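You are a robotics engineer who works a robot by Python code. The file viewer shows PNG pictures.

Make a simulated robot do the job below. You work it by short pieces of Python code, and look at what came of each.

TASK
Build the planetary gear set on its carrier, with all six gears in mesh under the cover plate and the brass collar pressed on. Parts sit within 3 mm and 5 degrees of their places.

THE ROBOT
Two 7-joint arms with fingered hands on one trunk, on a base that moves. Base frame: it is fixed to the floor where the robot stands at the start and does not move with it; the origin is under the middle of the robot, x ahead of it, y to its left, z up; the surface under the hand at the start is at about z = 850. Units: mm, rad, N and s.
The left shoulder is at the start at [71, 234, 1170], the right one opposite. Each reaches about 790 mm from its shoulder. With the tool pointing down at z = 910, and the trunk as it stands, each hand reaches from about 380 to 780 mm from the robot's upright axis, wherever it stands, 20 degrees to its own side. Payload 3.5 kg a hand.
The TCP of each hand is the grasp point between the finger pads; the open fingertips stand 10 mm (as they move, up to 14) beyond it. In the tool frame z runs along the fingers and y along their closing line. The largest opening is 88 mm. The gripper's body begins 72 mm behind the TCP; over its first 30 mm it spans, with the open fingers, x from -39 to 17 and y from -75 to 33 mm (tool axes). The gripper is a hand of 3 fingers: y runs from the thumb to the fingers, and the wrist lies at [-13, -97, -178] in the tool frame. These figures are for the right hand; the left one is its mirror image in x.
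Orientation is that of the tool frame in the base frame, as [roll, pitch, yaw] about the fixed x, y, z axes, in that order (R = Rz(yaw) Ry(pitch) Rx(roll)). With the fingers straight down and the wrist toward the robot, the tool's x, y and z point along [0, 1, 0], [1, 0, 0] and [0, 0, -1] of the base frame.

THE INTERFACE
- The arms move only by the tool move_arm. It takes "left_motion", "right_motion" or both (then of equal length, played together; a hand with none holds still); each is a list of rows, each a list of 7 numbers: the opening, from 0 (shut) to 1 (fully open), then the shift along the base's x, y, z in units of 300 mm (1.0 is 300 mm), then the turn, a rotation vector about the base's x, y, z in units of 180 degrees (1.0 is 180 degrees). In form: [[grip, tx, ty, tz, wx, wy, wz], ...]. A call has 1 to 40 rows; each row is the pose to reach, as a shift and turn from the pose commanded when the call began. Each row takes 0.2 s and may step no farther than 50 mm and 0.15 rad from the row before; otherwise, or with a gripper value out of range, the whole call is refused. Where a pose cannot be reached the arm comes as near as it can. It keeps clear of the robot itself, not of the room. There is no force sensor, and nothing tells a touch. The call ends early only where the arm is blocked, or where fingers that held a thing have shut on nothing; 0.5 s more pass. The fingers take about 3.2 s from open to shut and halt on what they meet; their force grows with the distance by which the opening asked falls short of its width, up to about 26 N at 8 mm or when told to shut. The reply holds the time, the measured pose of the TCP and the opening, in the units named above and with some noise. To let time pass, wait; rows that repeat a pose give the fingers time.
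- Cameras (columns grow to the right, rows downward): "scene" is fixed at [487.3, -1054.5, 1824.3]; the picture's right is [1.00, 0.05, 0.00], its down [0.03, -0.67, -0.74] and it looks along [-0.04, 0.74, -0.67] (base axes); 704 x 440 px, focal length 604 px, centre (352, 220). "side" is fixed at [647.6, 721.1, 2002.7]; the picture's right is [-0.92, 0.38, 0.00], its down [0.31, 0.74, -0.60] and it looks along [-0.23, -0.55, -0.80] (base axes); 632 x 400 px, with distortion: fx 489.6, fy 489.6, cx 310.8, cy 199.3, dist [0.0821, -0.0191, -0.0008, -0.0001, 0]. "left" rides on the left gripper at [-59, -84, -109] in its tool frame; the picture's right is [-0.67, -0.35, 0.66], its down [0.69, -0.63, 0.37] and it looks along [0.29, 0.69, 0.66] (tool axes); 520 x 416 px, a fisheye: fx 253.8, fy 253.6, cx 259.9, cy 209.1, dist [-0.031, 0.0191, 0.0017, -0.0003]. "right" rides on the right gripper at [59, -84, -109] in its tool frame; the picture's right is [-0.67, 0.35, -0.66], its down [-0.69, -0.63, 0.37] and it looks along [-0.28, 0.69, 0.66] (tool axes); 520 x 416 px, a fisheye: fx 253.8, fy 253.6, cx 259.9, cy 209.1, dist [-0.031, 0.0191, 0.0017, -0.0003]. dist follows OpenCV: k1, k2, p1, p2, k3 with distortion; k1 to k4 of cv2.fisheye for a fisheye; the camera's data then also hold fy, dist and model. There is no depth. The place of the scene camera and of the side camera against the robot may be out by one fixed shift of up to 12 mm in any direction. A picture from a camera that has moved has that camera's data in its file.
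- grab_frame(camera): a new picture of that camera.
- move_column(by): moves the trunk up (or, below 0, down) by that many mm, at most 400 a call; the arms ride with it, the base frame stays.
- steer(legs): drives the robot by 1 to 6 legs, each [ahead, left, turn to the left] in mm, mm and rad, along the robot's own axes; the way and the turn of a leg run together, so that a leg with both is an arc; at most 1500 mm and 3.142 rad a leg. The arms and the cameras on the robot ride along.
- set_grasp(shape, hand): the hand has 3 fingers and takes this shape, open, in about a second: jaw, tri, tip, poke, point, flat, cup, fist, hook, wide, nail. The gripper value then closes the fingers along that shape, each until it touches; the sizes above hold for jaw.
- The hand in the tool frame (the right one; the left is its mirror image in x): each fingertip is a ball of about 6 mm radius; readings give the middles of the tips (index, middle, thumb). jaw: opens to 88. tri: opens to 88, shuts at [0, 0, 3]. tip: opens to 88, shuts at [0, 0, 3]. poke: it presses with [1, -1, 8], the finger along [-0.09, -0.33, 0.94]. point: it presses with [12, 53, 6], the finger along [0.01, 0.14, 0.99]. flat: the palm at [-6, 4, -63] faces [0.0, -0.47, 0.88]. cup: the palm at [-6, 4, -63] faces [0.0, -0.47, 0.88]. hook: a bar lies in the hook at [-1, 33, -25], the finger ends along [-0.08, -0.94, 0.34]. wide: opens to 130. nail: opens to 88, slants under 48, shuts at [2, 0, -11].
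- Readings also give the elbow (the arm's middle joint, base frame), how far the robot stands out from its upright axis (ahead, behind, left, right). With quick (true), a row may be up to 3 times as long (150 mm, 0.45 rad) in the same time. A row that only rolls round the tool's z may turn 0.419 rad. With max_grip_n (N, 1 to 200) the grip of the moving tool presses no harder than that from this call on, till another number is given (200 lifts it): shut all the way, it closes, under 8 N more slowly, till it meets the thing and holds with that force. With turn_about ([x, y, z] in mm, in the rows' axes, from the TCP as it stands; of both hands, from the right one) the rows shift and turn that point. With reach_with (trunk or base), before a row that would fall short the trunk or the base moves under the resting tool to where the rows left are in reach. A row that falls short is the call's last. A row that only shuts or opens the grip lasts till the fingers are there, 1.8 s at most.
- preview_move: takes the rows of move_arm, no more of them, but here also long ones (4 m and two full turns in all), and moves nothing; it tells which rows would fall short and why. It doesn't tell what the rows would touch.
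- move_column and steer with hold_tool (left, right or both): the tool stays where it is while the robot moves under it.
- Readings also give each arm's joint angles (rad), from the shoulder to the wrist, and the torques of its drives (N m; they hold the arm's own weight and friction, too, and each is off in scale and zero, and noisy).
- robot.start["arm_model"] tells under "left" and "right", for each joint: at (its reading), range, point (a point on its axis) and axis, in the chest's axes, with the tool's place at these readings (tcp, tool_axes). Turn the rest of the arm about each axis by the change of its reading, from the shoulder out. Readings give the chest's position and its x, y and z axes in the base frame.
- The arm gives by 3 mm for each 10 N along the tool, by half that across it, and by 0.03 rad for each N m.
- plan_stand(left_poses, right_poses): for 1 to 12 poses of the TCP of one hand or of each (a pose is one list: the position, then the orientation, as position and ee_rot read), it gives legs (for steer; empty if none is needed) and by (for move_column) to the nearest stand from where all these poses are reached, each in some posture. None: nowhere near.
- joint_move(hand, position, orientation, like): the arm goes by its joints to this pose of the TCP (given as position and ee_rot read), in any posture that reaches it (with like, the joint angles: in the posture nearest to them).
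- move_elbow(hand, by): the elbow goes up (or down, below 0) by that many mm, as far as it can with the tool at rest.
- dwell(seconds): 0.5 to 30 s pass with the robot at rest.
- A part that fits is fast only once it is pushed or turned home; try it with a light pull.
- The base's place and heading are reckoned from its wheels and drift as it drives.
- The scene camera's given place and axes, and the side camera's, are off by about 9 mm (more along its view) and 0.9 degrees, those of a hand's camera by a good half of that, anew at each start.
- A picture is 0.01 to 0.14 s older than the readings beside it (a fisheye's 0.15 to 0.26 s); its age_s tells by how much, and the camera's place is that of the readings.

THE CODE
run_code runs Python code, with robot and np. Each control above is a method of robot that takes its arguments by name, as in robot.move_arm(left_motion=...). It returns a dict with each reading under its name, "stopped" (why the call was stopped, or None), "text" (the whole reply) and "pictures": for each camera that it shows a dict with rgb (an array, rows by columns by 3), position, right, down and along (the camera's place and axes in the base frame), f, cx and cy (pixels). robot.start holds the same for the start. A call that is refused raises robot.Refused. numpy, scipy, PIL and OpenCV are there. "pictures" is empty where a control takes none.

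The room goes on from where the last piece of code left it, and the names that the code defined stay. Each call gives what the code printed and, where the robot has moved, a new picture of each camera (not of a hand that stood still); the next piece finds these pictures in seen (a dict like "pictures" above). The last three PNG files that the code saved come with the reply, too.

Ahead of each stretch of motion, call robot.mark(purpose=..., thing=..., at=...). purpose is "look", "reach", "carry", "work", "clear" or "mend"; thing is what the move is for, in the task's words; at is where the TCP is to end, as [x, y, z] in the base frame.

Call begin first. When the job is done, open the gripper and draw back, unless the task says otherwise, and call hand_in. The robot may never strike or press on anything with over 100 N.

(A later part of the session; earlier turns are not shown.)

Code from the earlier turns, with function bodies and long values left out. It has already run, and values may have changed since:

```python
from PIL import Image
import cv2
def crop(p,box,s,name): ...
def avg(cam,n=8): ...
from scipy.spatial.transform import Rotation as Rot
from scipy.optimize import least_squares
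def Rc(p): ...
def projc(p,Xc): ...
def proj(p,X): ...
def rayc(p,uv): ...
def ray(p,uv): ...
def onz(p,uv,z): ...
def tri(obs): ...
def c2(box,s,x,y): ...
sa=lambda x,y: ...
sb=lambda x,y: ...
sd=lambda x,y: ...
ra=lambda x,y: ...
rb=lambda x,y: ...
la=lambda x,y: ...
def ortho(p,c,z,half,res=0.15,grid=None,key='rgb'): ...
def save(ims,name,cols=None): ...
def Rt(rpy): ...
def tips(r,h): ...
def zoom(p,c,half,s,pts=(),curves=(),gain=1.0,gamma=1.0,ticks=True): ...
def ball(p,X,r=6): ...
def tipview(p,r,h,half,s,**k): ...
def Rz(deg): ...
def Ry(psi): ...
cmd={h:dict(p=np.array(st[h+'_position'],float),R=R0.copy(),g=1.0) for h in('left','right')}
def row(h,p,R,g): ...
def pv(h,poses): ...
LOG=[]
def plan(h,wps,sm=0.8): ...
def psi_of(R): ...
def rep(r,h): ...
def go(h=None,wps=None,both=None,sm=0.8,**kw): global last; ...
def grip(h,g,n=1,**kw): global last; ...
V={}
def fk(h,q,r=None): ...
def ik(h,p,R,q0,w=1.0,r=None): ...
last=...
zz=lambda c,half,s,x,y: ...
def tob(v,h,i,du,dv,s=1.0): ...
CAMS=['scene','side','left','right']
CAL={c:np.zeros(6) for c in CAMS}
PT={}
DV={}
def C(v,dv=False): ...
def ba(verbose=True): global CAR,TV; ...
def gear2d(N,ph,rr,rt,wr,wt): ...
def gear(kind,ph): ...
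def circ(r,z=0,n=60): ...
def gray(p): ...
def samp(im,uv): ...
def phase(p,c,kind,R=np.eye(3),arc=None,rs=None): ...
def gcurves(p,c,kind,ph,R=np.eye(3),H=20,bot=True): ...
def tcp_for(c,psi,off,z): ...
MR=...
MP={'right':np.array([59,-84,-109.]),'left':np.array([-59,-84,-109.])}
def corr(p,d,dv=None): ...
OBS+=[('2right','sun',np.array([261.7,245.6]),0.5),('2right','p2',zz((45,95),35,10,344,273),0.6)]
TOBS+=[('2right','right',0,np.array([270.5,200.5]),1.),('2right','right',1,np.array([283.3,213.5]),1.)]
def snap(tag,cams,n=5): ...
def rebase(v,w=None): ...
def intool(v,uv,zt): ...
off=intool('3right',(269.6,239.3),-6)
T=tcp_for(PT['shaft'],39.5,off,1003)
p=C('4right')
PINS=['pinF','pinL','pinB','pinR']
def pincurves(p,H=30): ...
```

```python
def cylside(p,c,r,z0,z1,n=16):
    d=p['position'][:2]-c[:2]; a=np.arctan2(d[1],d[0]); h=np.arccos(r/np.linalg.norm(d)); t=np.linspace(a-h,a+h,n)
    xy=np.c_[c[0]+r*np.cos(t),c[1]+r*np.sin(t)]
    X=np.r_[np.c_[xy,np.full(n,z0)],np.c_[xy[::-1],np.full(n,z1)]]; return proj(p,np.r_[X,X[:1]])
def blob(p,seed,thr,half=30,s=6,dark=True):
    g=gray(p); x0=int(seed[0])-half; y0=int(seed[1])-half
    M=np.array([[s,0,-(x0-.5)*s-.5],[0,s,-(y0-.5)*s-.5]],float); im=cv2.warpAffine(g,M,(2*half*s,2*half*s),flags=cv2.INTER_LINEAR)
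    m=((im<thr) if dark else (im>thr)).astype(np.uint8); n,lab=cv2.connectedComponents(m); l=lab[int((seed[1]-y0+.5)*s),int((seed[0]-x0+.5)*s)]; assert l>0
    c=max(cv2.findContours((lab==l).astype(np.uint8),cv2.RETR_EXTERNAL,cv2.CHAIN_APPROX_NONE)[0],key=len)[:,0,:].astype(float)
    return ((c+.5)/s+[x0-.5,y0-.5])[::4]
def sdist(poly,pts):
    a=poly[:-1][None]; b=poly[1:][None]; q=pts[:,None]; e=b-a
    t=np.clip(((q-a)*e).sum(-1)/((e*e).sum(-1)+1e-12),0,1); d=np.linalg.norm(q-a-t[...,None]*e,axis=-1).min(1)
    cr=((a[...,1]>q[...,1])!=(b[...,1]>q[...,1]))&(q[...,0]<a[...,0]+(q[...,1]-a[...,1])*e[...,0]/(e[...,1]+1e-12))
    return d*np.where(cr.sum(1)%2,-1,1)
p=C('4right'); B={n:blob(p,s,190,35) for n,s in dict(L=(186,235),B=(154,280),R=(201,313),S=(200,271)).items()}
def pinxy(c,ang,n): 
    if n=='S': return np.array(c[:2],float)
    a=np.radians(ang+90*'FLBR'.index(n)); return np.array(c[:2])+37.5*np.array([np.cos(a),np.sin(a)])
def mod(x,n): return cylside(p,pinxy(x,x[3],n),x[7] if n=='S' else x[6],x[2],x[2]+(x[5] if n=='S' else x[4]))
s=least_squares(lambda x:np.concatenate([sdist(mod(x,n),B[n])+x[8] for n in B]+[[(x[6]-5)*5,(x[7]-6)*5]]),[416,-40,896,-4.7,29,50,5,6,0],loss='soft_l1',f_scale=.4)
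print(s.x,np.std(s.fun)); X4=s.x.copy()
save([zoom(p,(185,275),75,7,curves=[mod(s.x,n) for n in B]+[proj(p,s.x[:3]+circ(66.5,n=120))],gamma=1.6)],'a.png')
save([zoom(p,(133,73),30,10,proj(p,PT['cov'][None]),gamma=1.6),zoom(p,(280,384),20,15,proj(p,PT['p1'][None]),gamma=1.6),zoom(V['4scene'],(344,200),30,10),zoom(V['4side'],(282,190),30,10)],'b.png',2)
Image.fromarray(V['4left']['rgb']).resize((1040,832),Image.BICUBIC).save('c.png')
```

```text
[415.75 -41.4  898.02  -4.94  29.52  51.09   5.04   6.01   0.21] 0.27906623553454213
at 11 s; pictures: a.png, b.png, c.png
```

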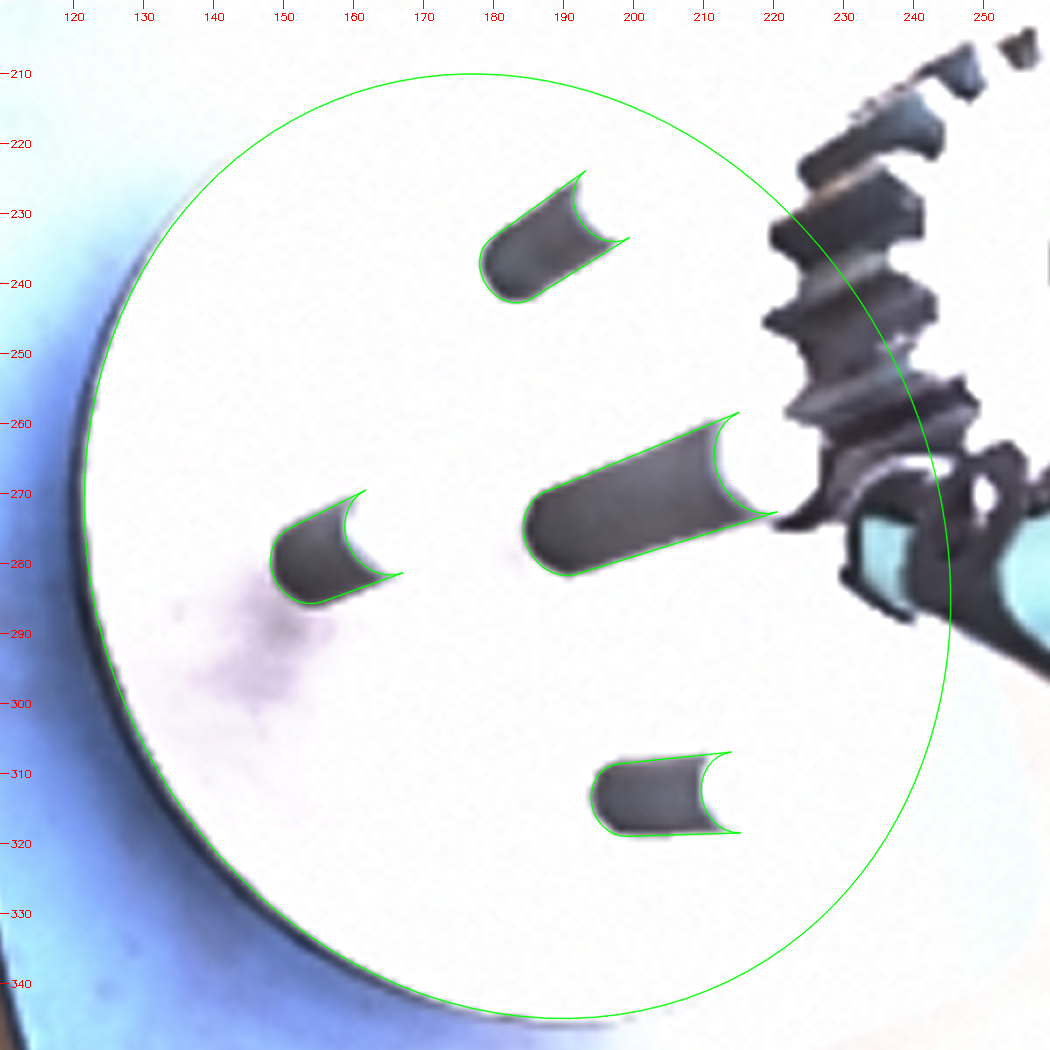

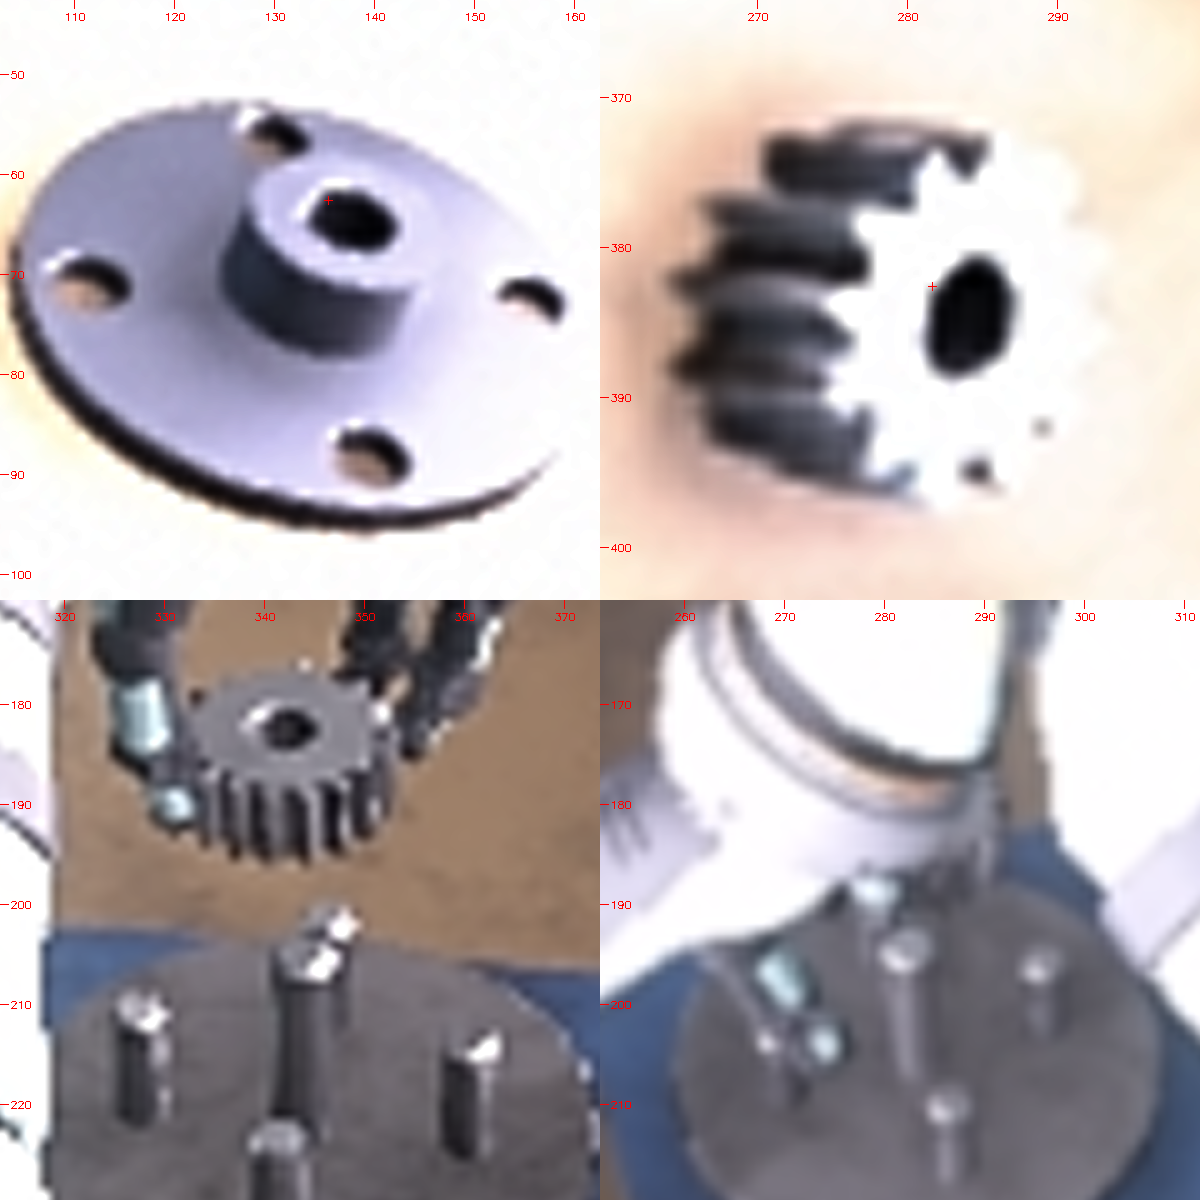

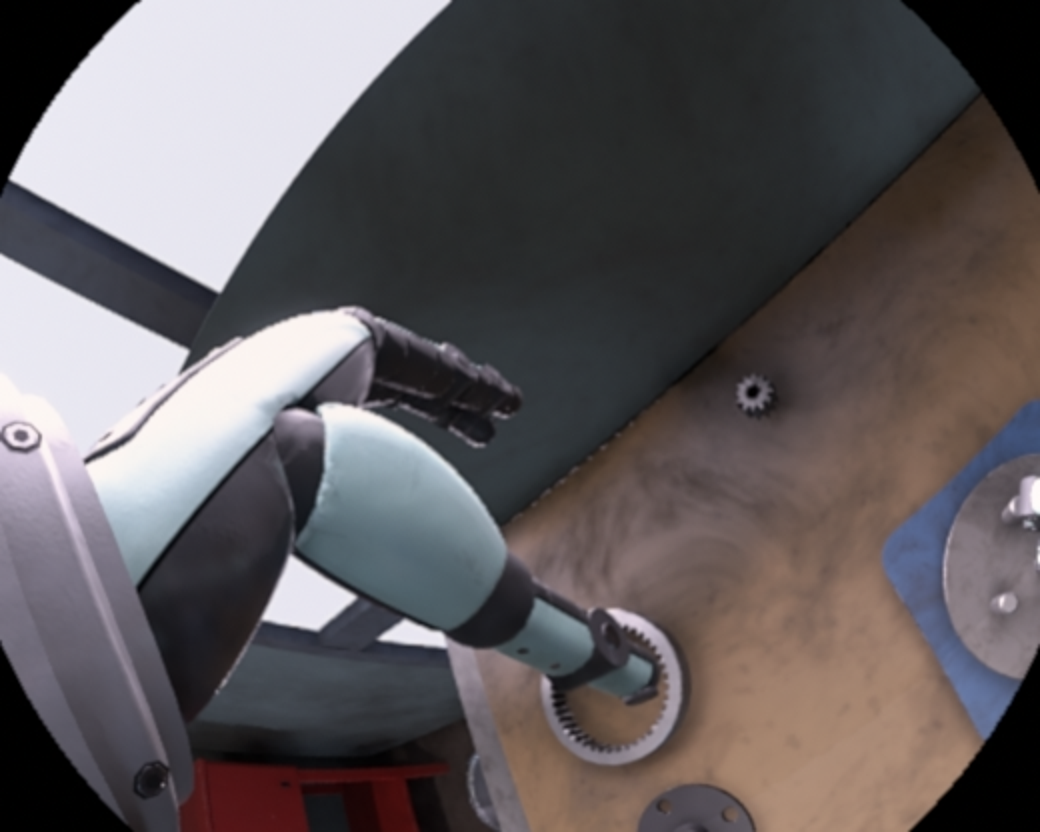

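```python
p=C('4right')
for n,k in dict(L='pinL',B='pinB',R='pinR',S='shaft').items(): OBS.append(('4right',k,proj(p,np.r_[pinxy(X4,X4[3],n),X4[2]+(52 if n=='S' else 30.3)]),0.25))
OBS+=[('4right','cov',np.array([137.3,64.2]),.5),('4right','p1',np.array([284.1,384.6]),.4),('4right','sun4',np.array([268.0,240.2]),.4),('4scene','sun4',np.array([342.2,182.2]),.3),
 ('3right','sun3',np.array([268.0,240.2]),.4),('3scene','sun3',np.array([426.6,370.5]),.3)]
DZ={(v,n):-1.5 for v,n,_,_ in OBS if v.endswith('right') and n[:3] in('p1','p2','p3','p4','sun','col')}
DZ[('2right','sun')]=0
DZ.update({(v,n):-0.6 for v,n,_,_ in OBS if not v.endswith('right') and n[:3] in('p1','p2','p3','p4','sun','col')})
FLAT=['p1','p2','p3','p4','sun','sun3']; FS={c:0. for c in CAMS}
def corr(p,d,dv=None,fs=0.):
    R=Rc(p); q=dict(p); q['position']=p['position']+R@d[:3]; R=R@Rot.from_rotvec(np.radians(d[3:])).as_matrix()
    if dv is not None:
        Q=Rot.from_rotvec(np.radians(dv[3:])).as_matrix(); q['position']=p['tcp']+dv[:3]+Q@(q['position']-p['tcp']); R=Q@R; q['tcp']=p['tcp']+dv[:3]; q['Rtool']=Q@p['Rtool']
    q['f']=p['f']*(1+fs/100); q['fy']=p.get('fy',p['f'])*(1+fs/100)
    q['right'],q['down'],q['along']=R.T; return q
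def C(v,dv=False): c=V[v]['cam']; return corr(V[v],CAL[c],DV.get(v) if dv else None,FS[c])
def ba(verbose=True,sf=0.3):
    global CAR,TV
    names=sorted({o[1] for o in OBS}); hv=sorted({o[0] for o in OBS if V[o[0]]['cam'] in('left','right')})
    for n in names:
        if n not in PT: PT[n]=tri([(C(o[0]),o[2]) for o in OBS if o[1]==n])[0]
    x0=np.r_[np.concatenate([CAL[c] for c in CAMS]),np.zeros(3),np.concatenate([PT[n] for n in names]),np.concatenate([DV.get(v,np.zeros(6)) for v in hv]),[FS[c] for c in CAMS],CAR]
    def un(x):
        cal={c:x[6*i:6*i+6] for i,c in enumerate(CAMS)}; tv=x[24:27]; pt={n:x[27+3*i:30+3*i] for i,n in enumerate(names)}; o=27+3*len(names)
        return cal,tv,pt,{v:x[o+6*i:o+6*i+6] for i,v in enumerate(hv)},dict(zip(CAMS,x[-5:-1])),x[-1]
    views=sorted({o[0] for o in OBS+TOBS})
    def f(x,show=False):
        cal,tv,pt,dv,fs,ca=un(x); cv={v:corr(V[v],cal[V[v]['cam']],dv.get(v),fs[V[v]['cam']]) for v in views}; res=[]
        for v in views:
            o=[a for a in OBS if a[0]==v]
            if not o: continue
            e=proj(cv[v],np.array([pt[a[1]]+[0,0,DZ.get((v,a[1]),0)] for a in o]))-np.array([a[2] for a in o]); res.append((e/np.array([a[3] for a in o])[:,None]).ravel())
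            if show:
                for a,ee in zip(o,e):
                    if np.abs(ee).max()>1.5*a[3]: print('  res',v,a[1],ee)
        for v,h,i,uv,s in TOBS:
            rd=V[v]['rd']; off=tv*[1 if h=='right' else -1,1 if i<2 else -1,1]+rd[h+'_fingertips'][i]
            X=cv[v]['tcp']+cv[v]['Rtool']@off if V[v]['cam']==h else np.array(rd[h+'_position'])+Rt(rd[h+'_ee_rot'])@off
            e=proj(cv[v],X)-uv; res.append(e/s)
            if show and np.abs(e).max()>1.5*s: print('  tres',v,h,i,e)
        for c in CAMS: res.append(cal[c]/([9,9,12,.7,.7,.7] if c in('scene','side') else [3.5,3.5,6,.4,.4,.4])); res.append([fs[c]/sf])
        res.append(tv/[0.5,1,1.5])
        for v in hv: res.append(dv[v]/[.6,.6,.6,.08,.08,.08])
        zs=np.array([pt[n][2] for n in FLAT]); res.append((zs-zs.mean())/0.2)
        zs=np.array([pt['pin'+n][2] for n in 'FLBR']+[pt['shaft'][2]-21.7]); res.append((zs-zs.mean())/0.1)
        for i,n in enumerate('FLBR'):
            a=np.radians(ca+90*i); res.append((pt['pin'+n][:2]-pt['shaft'][:2]-37.5*np.array([np.cos(a),np.sin(a)]))/0.05)
        return np.concatenate(res)
    s=least_squares(f,x0,loss='soft_l1',f_scale=2,max_nfev=12); cal,TV,pt,dv,fs,CAR=un(s.x); CAL.update(cal); PT.update(pt); DV.update(dv); FS.update(fs)
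    sd=np.sqrt(np.diag(np.linalg.inv(s.jac.T@s.jac))); sc,_,sp,_,sfs,sa_=un(sd)
    if verbose:
        f(s.x,True); print('cost',s.cost,'n',len(s.fun)-len(s.x),'tv',TV,'carrier angle',CAR,sa_)
        for c in CAMS: print(c,CAL[c],sc[c],'f%% %.2f %.2f'%(FS[c],sfs[c]))
        for n in names: print(n,PT[n],sp[n])
        for v in hv: print(v,DV[v])
ba(sf=0.5)
p=C('4right',1); print('sun4 in tool',p['Rtool'].T@(PT['sun4']-p['tcp']),'shaft-sun',PT['shaft']-PT['sun4'],'tcp-cmd',p['tcp']-cmd['right']['p'])
```

```text
res 1right p2 [0.76 0.12]
  res 1scene pinR [0.19 0.69]
cost 31.42215773370926 n 116 tv [0.24 0.39 0.25] carrier angle -4.8220129778135306 0.23461626640860433
scene [-0.95 -3.19  3.4  -0.42 -0.01 -0.32] [3.18 3.05 5.38 0.14 0.15 0.11] f% 0.07 0.44
side [-0.68  0.92  0.56 -0.21  0.07 -0.13] [3.97 4.18 6.6  0.18 0.17 0.15] f% 0.22 0.45
left [-4.61 -1.3   7.32 -0.12  0.01  0.33] [1.72 1.35 2.57 0.26 0.32 0.25] f% 0.14 0.49
right [-2.32  5.23 -6.57 -0.41 -0.1   0.41] [1.12 0.83 1.51 0.13 0.16 0.11] f% 0.10 0.32
col [ 365.83 -323.1   875.53] [0.79 0.86 1.88]
cov [399.86 259.3  882.88] [1.21 1.5  1.97]
p1 [ 495.4  -205.28  883.51] [0.7  0.77 1.55]
p2 [ 491.67 -283.64  883.45] [0.69 0.72 1.56]
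p3 [ 357.37 -446.07  883.45] [0.8  0.9  1.56]
p4 [661.84  24.61 883.47] [1.05 1.04 1.56]
pinB [379.44 -36.59 926.31] [0.73 0.75 1.57]
pinF [454.18 -42.9  926.31] [0.72 0.73 1.57]
pinL [419.96  -2.38 926.31] [0.76 0.73 1.57]
pinR [413.66 -77.11 926.31] [0.72 0.73 1.57]
shaft [416.81 -39.74 948.  ] [0.72 0.72 1.57]
sun [ 590.14 -413.29  883.43] [0.72 0.68 1.56]
sun3 [ 591.   -413.58  883.44] [0.76 0.72 1.55]
sun4 [ 413.2   -36.81 1011.56] [0.88 0.78 1.62]
0left [-0.1   0.03 -0.21  0.01  0.02 -0.01]
0right [-0.12 -0.28  0.01 -0.02  0.01 -0.03]
1right [ 0.3  -0.74 -0.8  -0.03 -0.02 -0.03]
2right [-0.18  0.57  3.61  0.02  0.01  0.03]
3right [ 0.04 -0.16  0.05  0.    0.   -0.  ]
4right [-0.24  0.8  -0.18  0.04  0.02  0.02]
sun4 in tool [-0.27  0.55 -8.05] shaft-sun [  3.61  -2.94 -63.56] tcp-cmd [-0.11  1.19  0.51]
at 11 s; pictures: none, as the robot has not moved
```

```python
for i in range(8):
    q=robot.grab_frame(camera='right')['pictures']['right']; print(q['age_s'],q['position'],blob(q,(201,313),190).mean(0),blob(q,(268,240),190,15).mean(0))
print(V['2right']['age_s'],V['3right']['age_s'])
for v,sd_ in(('2right',(44,87)),('3right',(44,75))):
    b=blob(V[v],sd_,200,15); e=cv2.fitEllipse(b.astype(np.float32)); print(v,e,proj(C(v),PT['p2']-[0,0,1.5]),V[v]['tcp'])
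for r in LOG: print(r['t'],fk('right',r['right_joint angles'],r)[0],r['right_position'])
```

```text
0.222 [ 310.1  -46.1 1113.6] [203.4  313.45] [268.   240.19]
0.222 [ 310.1  -46.1 1113.6] [203.23 313.52] [267.93 240.05]
0.222 [ 310.1  -46.1 1113.6] [203.36 313.46] [267.99 240.14]
0.222 [ 310.1  -46.1 1113.6] [203.16 313.58] [267.9  240.16]
0.222 [ 310.1  -46.1 1113.6] [203.34 313.42] [267.96 240.13]
0.222 [ 310.1  -46.1 1113.6] [203.43 313.38] [268.03 240.14]
0.222 [ 310.1  -46.1 1113.6] [203.32 313.44] [267.98 240.11]
0.222 [ 310.1  -46.1 1113.6] [203.29 313.48] [267.95 240.04]
0.225 0.241
2right ((44.20882034301758, 87.15594482421875), (14.101126670837402, 18.917312622070312), 74.43621826171875) [43.19 81.1 ] [ 589.71 -412.34  879.56]
3right ((44.542999267578125, 74.69071960449219), (13.833870887756348, 20.050777435302734), 78.72684478759766) [43.72 74.77] [ 589.77 -413.35  875.82]
3.0 [ 587.26 -412.64  968.45] [589.5, -415.0, 965.0]
4.7 [ 587.14 -410.99  883.39] [590.6, -411.8, 880.1]
5.6 [ 586.67 -412.6   878.18] [588.5, -412.7, 876.5]
6.9 [ 586.89 -412.72  878.45] [588.5, -412.7, 876.4]
11.0 [ 409.53  -36.48 1005.9 ] [413.4, -36.7, 1004.0]
at 11 s; pictures: none, as the robot has not moved
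```

```python
def go(h=None,wps=None,both=None,sm=0.8,hold=2,**kw):
    global last
    pl={k:plan(k,w,sm) for k,w in (both or {h:wps}).items()}
    n=max(len(v[0]) for v in pl.values())+hold
    args={k+'_motion':v[0]+[v[0][-1]]*(n-len(v[0])) for k,v in pl.items()}
    pr=robot.preview_move(**args)
    if 'every row is in reach' not in pr: raise RuntimeError('NOT MOVED '+pr['text'])
    r=robot.move_arm(**args,**kw); last=r; LOG.append(r)
    for k,v in pl.items(): cmd[k]=v[1]; rep(r,k)
    if r['stopped']: raise RuntimeError(r['text'])
    return r
OBS=[o for o in OBS if o[0]!='2right']
T=tcp_for(PT['shaft'],39.5,(-0.3,0.6),966)
go('right',[(T+[0,0,12],39.5,0,16),(T,39.5,0,8)])
snap('5',['right','scene','side'])
p=C('5right')
save([zoom(p,(220,255),85,6,curves=pincurves(p),gamma=1.6)],'a.png')
save([zoom(V['5scene'],(344,208),25,14),zoom(V['5side'],(282,195),25,14)],'b.png',2)
```

```text
right t 12.5 stopped None pos [416.1 -40.5 966.2] err [-0.06 -0.61  0.2 ] psi 39.49 roterr deg [ 0.1  -0.03 -0.01] w 38.2
   tips [[5.0, 25.4, 2.9], [-8.3, 26.9, 3.0], [1.2, -25.9, 1.9]] q [1.073, 0.759, -0.829, 2.251, 1.426, -1.78, 1.344] tq [10.95, 2.78, 6.35, 1.66, -0.31, 0.16, 0.08] chest [12.6, -0.1, 1157.8] base [-2.2, 1.1, -0.002]
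5right cam-implied tcp - cmd [ 0.03 -0.93  0.55]
at 13 s; pictures: scene, right, side, a.png, b.png
```

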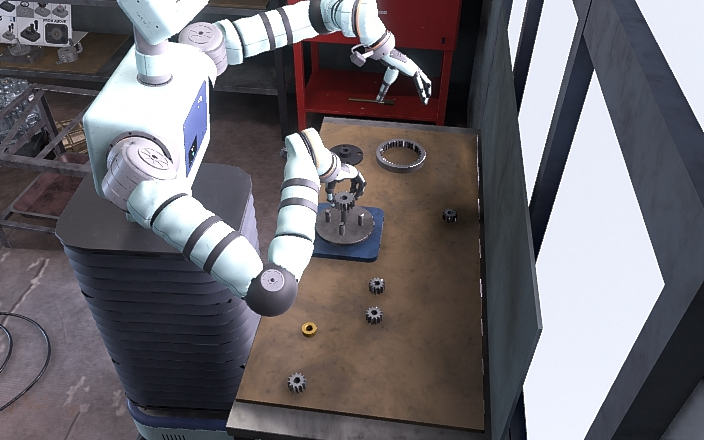

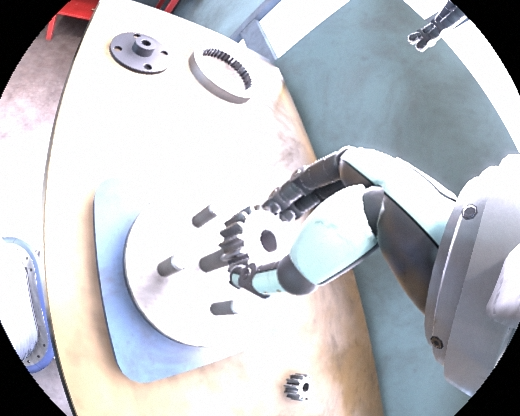

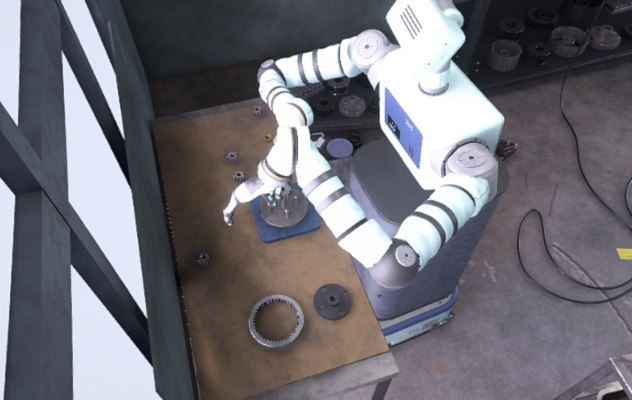

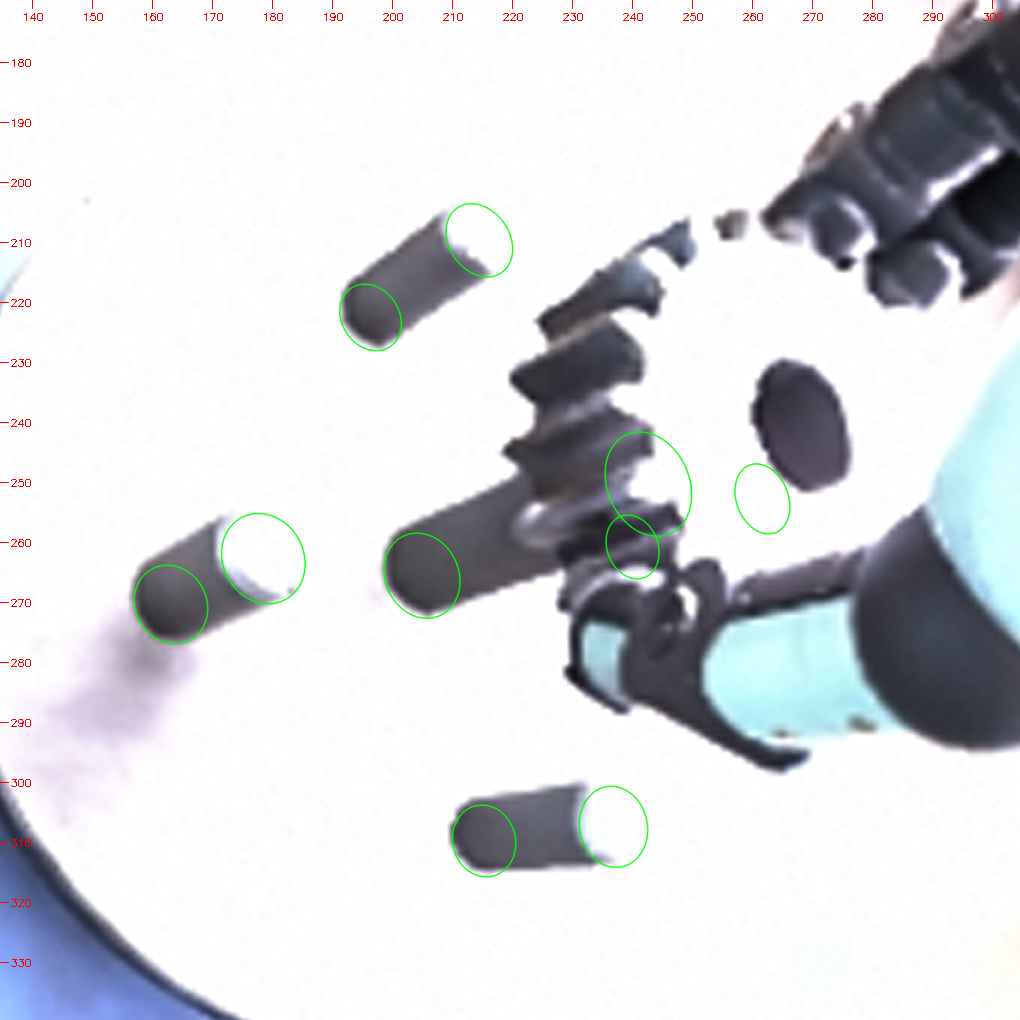

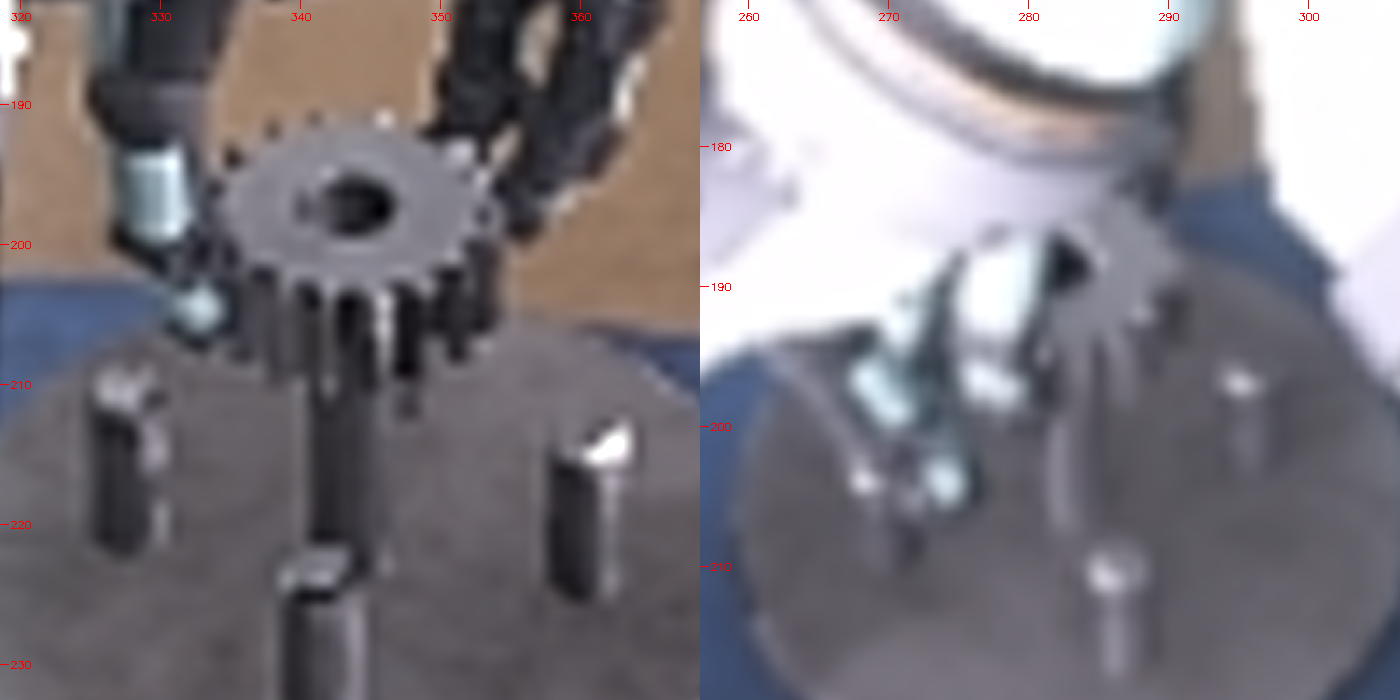

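```python
def fitcar(v,names,thr=190,show=True):
    p=C(v); z0=PT['pinF'][2]-30.3; c=PT['shaft']
    B={n:blob(p,proj(p,np.r_[pinxy(c,CAR,n),z0+8]),thr,40) for n in names}
    mod=lambda x,n:cylside(p,pinxy(x,x[3],n),6 if n=='S' else 5,x[2],x[2]+(51.1 if n=='S' else 29.5))
    s=least_squares(lambda x:np.concatenate([sdist(mod(x,n),B[n])+x[4] for n in B]),[c[0],c[1],z0,CAR,0],loss='soft_l1',f_scale=.4)
    print('carrier fit',s.x,np.std(s.fun)); x=s.x
    for n in names: OBS.append((v,'shaft' if n=='S' else 'pin'+n,proj(p,np.r_[pinxy(x,x[3],n),x[2]+(52 if n=='S' else 30.3)]),0.25))
    return x
fitcar('5right','LBR')
def ell(v,seed,thr=190,half=18):
    b=blob(V[v],seed,thr,half); return np.array(cv2.fitEllipse(b.astype(np.float32))[0])
def addobs(v,n,uv,s=0.4,dz=0.):
    global OBS
    OBS=[o for o in OBS if (o[0],o[1])!=(v,n)]+[(v,n,np.array(uv,float),s)]; DZ[(v,n)]=dz
addobs('5right','sun5',ell('5right',(268,240)),.4,-1.5); addobs('5scene','sun5',(343.6,197.3),.3,-.6); addobs('5side','sun5',(282.3,188.3),.6,-.6)
addobs('5right','p1',ell('5right',proj(C('5right'),PT['p1']-[0,0,1.5]),150),.4,-1.5); addobs('5right','cov',ell('5right',proj(C('5right'),PT['cov']-[0,0,1]),110),.5,-1)
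ba()
p=C('5right',1); print('sun5 in tool',p['Rtool'].T@(PT['sun5']-p['tcp']),'shaft-sun',PT['shaft']-PT['sun5'],'tcp-cmd',p['tcp']-cmd['right']['p'])
ph=phase(C('5scene'),PT['sun5'],'sun'); print(ph,phase(p,PT['sun5'],'sun',arc=(30,200)))
save([zoom(p,(255,240),45,9,curves=gcurves(p,PT['sun5'],'sun',5.5),gamma=1.6),zoom(C('5scene'),(344,200),18,22,curves=gcurves(C('5scene'),PT['sun5'],'sun',5.5))],'a.png')
```

```text
carrier fit [416.49 -39.02 896.91  -4.78   0.07] 0.41076424736578937
  res 1scene pinR [0.2  0.78]
cost 21.56282435082081 n 125 tv [ 0.25  0.23 -0.13] carrier angle -4.824663330383421 0.18284743898798078
scene [-2.12 -2.73  4.86 -0.37  0.05 -0.3 ] [3.1  2.95 3.89 0.13 0.15 0.11] f% 0.00 0.28
side [-1.24  2.58  4.68 -0.13  0.08 -0.07] [3.9  4.08 5.22 0.18 0.17 0.15] f% 0.03 0.29
left [-4.81 -1.25  7.56 -0.06 -0.02  0.32] [1.71 1.34 2.19 0.25 0.32 0.24] f% 0.05 0.30
right [-2.15  5.53 -5.45 -0.37 -0.07  0.45] [1.1  0.82 1.4  0.12 0.16 0.1 ] f% -0.18 0.25
col [ 366.   -322.97  876.46] [0.76 0.85 1.86]
cov [400.84 259.   884.11] [1.09 1.4  1.85]
p1 [ 495.44 -205.2   884.5 ] [0.66 0.73 1.53]
p2 [ 491.41 -283.49  884.5 ] [0.68 0.72 1.54]
p3 [ 357.46 -445.78  884.47] [0.78 0.88 1.54]
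p4 [661.9   24.67 884.5 ] [1.02 0.99 1.54]
pinB [379.75 -36.4  926.76] [0.69 0.66 1.53]
pinF [454.49 -42.7  926.75] [0.68 0.65 1.53]
pinL [420.27  -2.18 926.75] [0.71 0.64 1.53]
pinR [413.96 -76.91 926.75] [0.68 0.64 1.53]
shaft [417.12 -39.55 948.45] [0.68 0.64 1.53]
sun [ 590.28 -413.04  884.5 ] [0.73 0.73 1.54]
sun3 [ 590.61 -413.65  884.46] [0.75 0.71 1.53]
sun4 [ 413.38  -36.65 1011.99] [0.85 0.71 1.59]
sun5 [416.59 -40.94 974.32] [0.83 0.69 1.6 ]
0left [-0.08  0.03 -0.18  0.01  0.01 -0.01]
0right [-0.05 -0.16  0.05 -0.02 -0.   -0.02]
1right [ 0.05 -0.29 -0.22 -0.01 -0.   -0.02]
3right [ 0.23 -0.11  0.26  0.    0.   -0.  ]
4right [-0.34  1.09  0.25  0.03  0.   -0.  ]
5right [-0.02 -0.43 -0.16 -0.    0.01  0.04]
sun5 in tool [-0.48  0.19 -8.28] shaft-sun [  0.53   1.39 -25.87] tcp-cmd [-0.02 -0.8   0.04]
(np.float64(2.9), np.float64(6.4)) (np.float64(6.72), np.float64(27.4))
at 13 s; pictures: a.png
```

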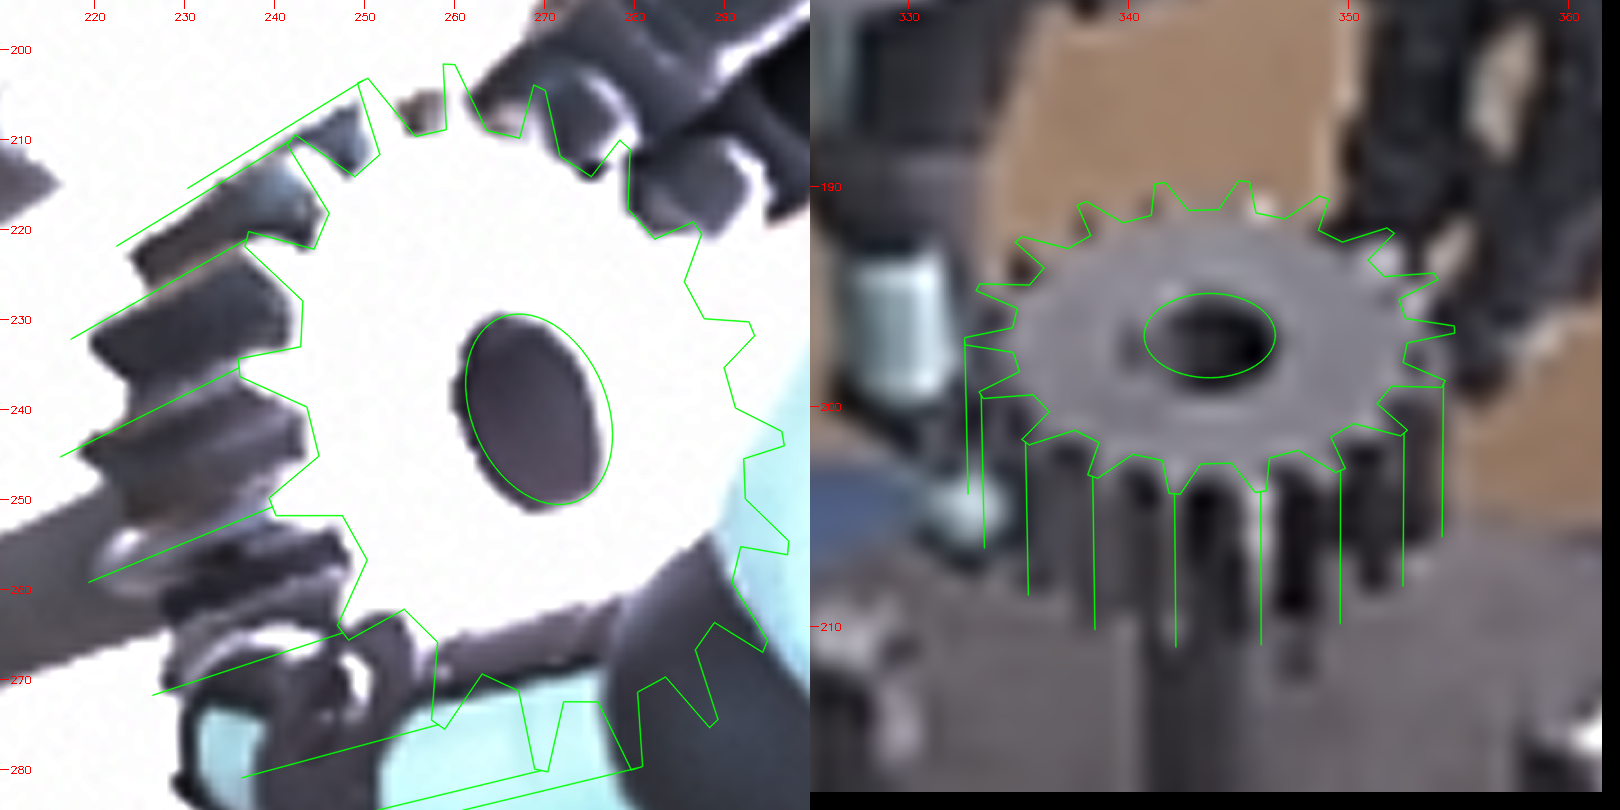

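```python
T=cmd['right']['p']+[0.4,1.1,0]
go('right',[(np.r_[T[:2],962],None,0,5),(np.r_[T[:2],948],None,0,5)],sm=0.5)
snap('6',['right','scene'])
print(ell('6right',(266,240)))
p=C('6right')
save([zoom(p,(230,250),75,5,curves=pincurves(p),gamma=1.6),zoom(V['6scene'],(344,208),25,15)],'a.png')
```

```text
right t 14.0 stopped None pos [416.7 -38.4 947.5] err [ 0.14  0.39 -0.5 ] psi 39.49 roterr deg [ 0.06 -0.07 -0.01] w 38.1
   tips [[5.0, 25.4, 2.9], [-8.3, 26.9, 3.0], [1.2, -25.9, 1.9]] q [1.023, 0.735, -0.834, 2.238, 1.367, -1.766, 1.311] tq [11.09, 3.37, 6.45, 1.93, -0.51, 0.1, 0.05] chest [13.8, -0.1, 1157.0] base [-2.2, 1.1, -0.002]
6right cam-implied tcp - cmd [ 1.59  1.07 -1.08]
Traceback (most recent call last):
  File "code25", line 5, in <module>
    print(ell('6right',(266,240)))
          ~~~^^^^^^^^^^^^^^^^^^^^
  File "code24", line 12, in ell
    b=blob(V[v],seed,thr,half); return np.array(cv2.fitEllipse(b.astype(np.float32))[0])
  File "code20", line 9, in blob
    m=((im<thr) if dark else (im>thr)).astype(np.uint8); n,lab=cv2.connectedComponents(m); l=lab[int((seed[1]-y0+.5)*s),int((seed[0]-x0+.5)*s)]; assert l>0
                                                                                                                                                        ^^^
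AssertionError
at 14 s; pictures: scene, right, side
```

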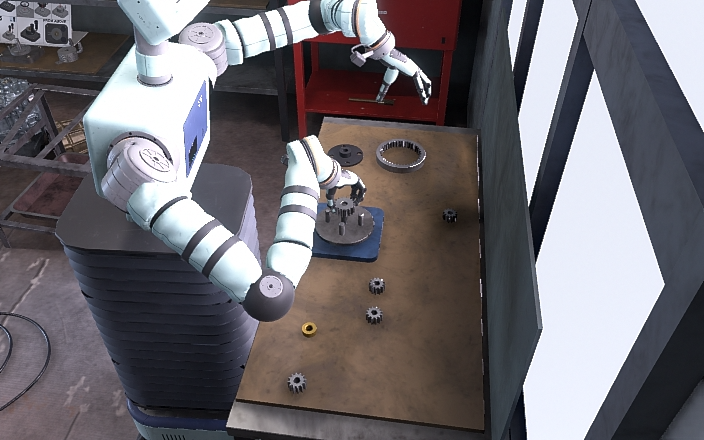

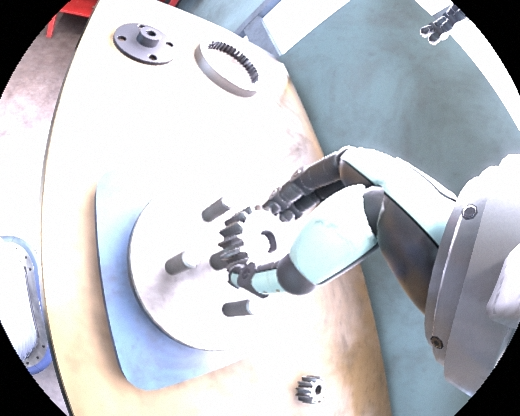

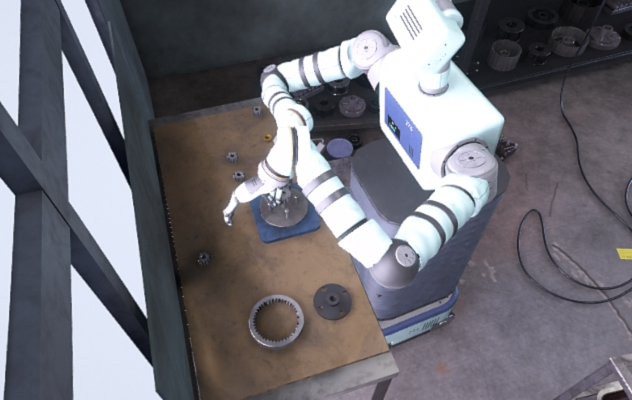

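```python
go('right',[(np.r_[T[:2],915],None,0,11),(np.r_[T[:2],908],None,0,5)],sm=0.5)
snap('7',['right','scene'])
p=C('7right'); c=np.r_[PT['shaft'][:2],916.5]
save([zoom(p,(245,245),65,6,curves=pincurves(p)+gcurves(p,c,'sun',5.3),gamma=1.6),zoom(V['7scene'],(344,215),26,15,curves=gcurves(C('7scene'),c,'sun',5.3))],'a.png')
```

```text
right t 15.7 stopped None pos [414.9 -38.1 908. ] err [-1.66  0.69  0.  ] psi 39.49 roterr deg [ 0.13 -0.16 -0.01] w 38.3
   tips [[5.0, 25.4, 2.9], [-9.4, 26.5, 2.8], [0.3, -25.5, 1.8]] q [0.927, 0.714, -0.873, 2.211, 1.227, -1.688, 1.239] tq [9.23, 4.18, 4.85, 1.17, -0.1, -0.39, -0.02] chest [13.3, 0.4, 1157.1] base [-2.2, 1.1, -0.002]
7right cam-implied tcp - cmd [-0.36  1.23  2.77]
at 16 s; pictures: scene, right, side, a.png
```

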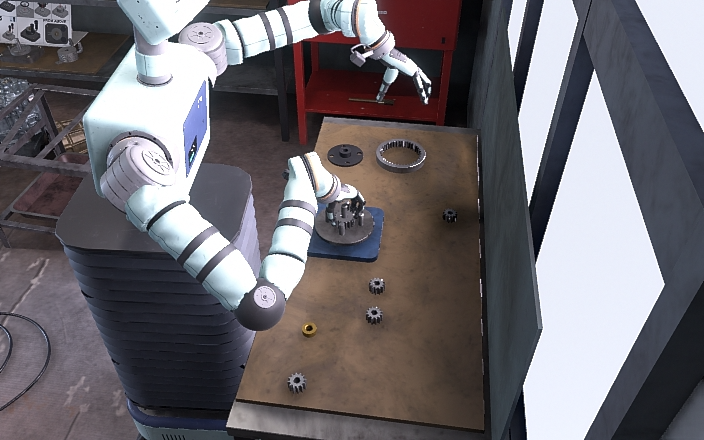

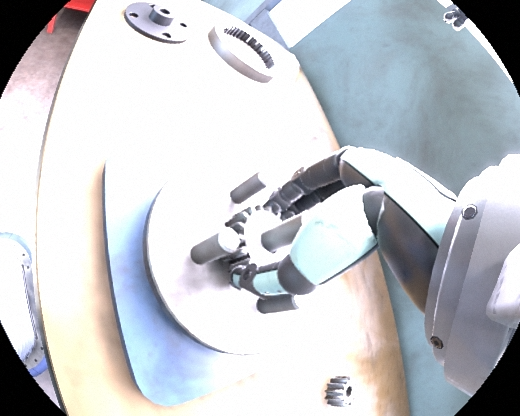

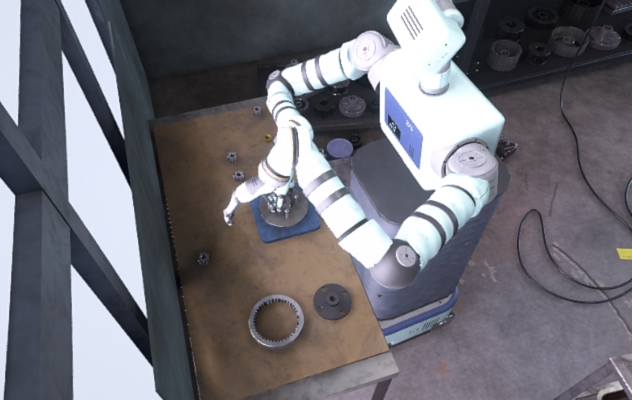

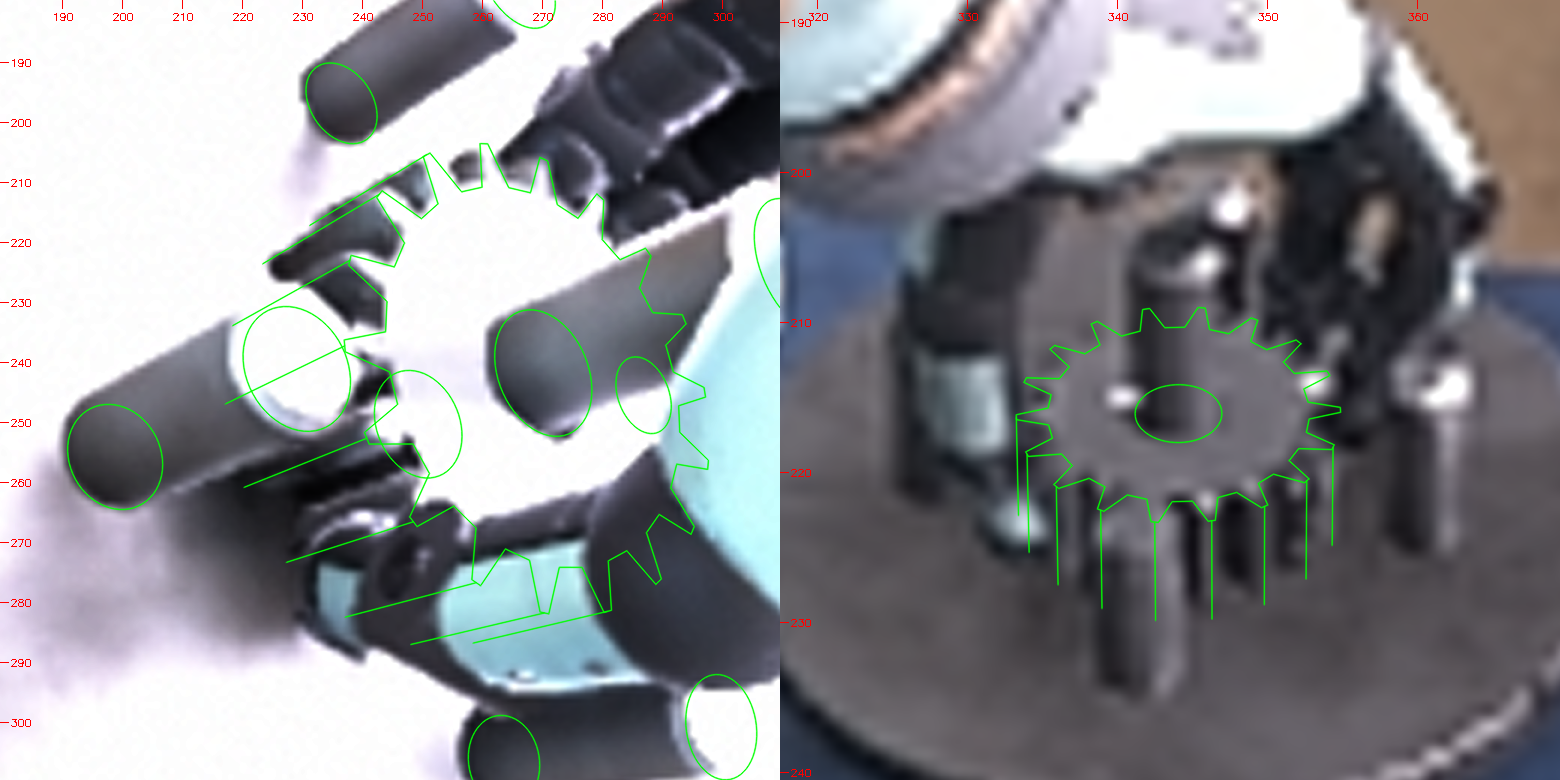

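```python
def L(a): return [float(x) for x in a]
c=cmd['right']['p'].copy()
robot.mark(purpose='clear',thing='sun gear',at=L(np.r_[c[:2],972]))
grip('right',0.66)
T=tcp_for(PT['p1'],40,(-0.7,0.4),877.5)
go('right',[(np.r_[c[:2],972],None,None,22)],hold=0,sm=0.6)
snap('8',['scene','right','side'],3)
robot.mark(purpose='reach',thing='planet gear',at=L(T))
go('right',[(c+[25,-55,66],40,0.62,36),(T+[0,0,50],40,0.56,36),(T,40,0.54,16)])
snap('9',['right','scene','side'])
p=C('9right'); SC=np.r_[PT['shaft'][:2],916.5]
print([phase(C(v),SC,'sun') for v in('8scene','9scene','9side')],phase(p,PT['p1'],'pl'))
save([zoom(p,(255,245),50,8,proj(p,tips(last,'right')),gcurves(p,PT['p1'],'pl',-7),gamma=1.6),zoom(V['9scene'],(344,215),26,15,curves=gcurves(C('9scene'),SC,'sun',5.3))],'a.png')
```

```text
right t 16.9 stopped None pos [415.9 -40.  908.1] err [-0.66 -1.21  0.1 ] psi 39.49 roterr deg [ 0.06 -0.07 -0.01] w 58.4
   tips [[4.7, 37.3, 3.1], [-9.0, 36.9, 2.4], [0.2, -36.4, 2.0]] q [0.923, 0.716, -0.873, 2.211, 1.223, -1.686, 1.236] tq [9.81, 2.87, 5.55, 2.51, -0.11, 0.1, 0.06] chest [13.8, -0.3, 1157.0] base [-2.2, 1.1, -0.002]
right t 18.1 stopped None pos [415.6 -40.9 973.9] err [-0.96 -2.11  1.9 ] psi 39.49 roterr deg [ 0.1  -0.03 -0.01] w 57.8
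   tips [[4.8, 35.0, 3.6], [-9.1, 35.2, 2.6], [0.2, -36.4, 2.0]] q [1.087, 0.759, -0.806, 2.257, 1.466, -1.81, 1.358] tq [10.87, 3.52, 5.98, 1.47, -0.16, 0.06, 0.07] chest [13.9, -0.1, 1156.7] base [-2.2, 1.1, -0.002]
8right cam-implied tcp - cmd [-1.04 -2.39  2.97]
right t 20.6 stopped None pos [ 494.6 -206.   876.4] err [-0.08 -1.08 -1.1 ] psi 40.06 roterr deg [0.07 0.01 0.06] w 47.2
   tips [[4.2, 30.9, 2.7], [-8.8, 30.0, 3.6], [0.5, -30.1, 2.1]] q [0.63, 0.965, -0.508, 1.943, 1.419, -1.332, 0.476] tq [9.06, 6.75, 6.05, 2.48, 0.11, 0.27, 0.06] chest [14.1, -1.0, 1158.4] base [-2.2, 1.1, -0.002]
9right cam-implied tcp - cmd [-1.1  -0.26  1.33]
[(np.float64(3.74), np.float64(8.5)), (np.float64(4.05), np.float64(8.1)), (np.float64(4.88), np.float64(2.6))] (np.float64(-7.43), np.float64(4.3))
at 21 s; pictures: scene, right, side, a.png
```

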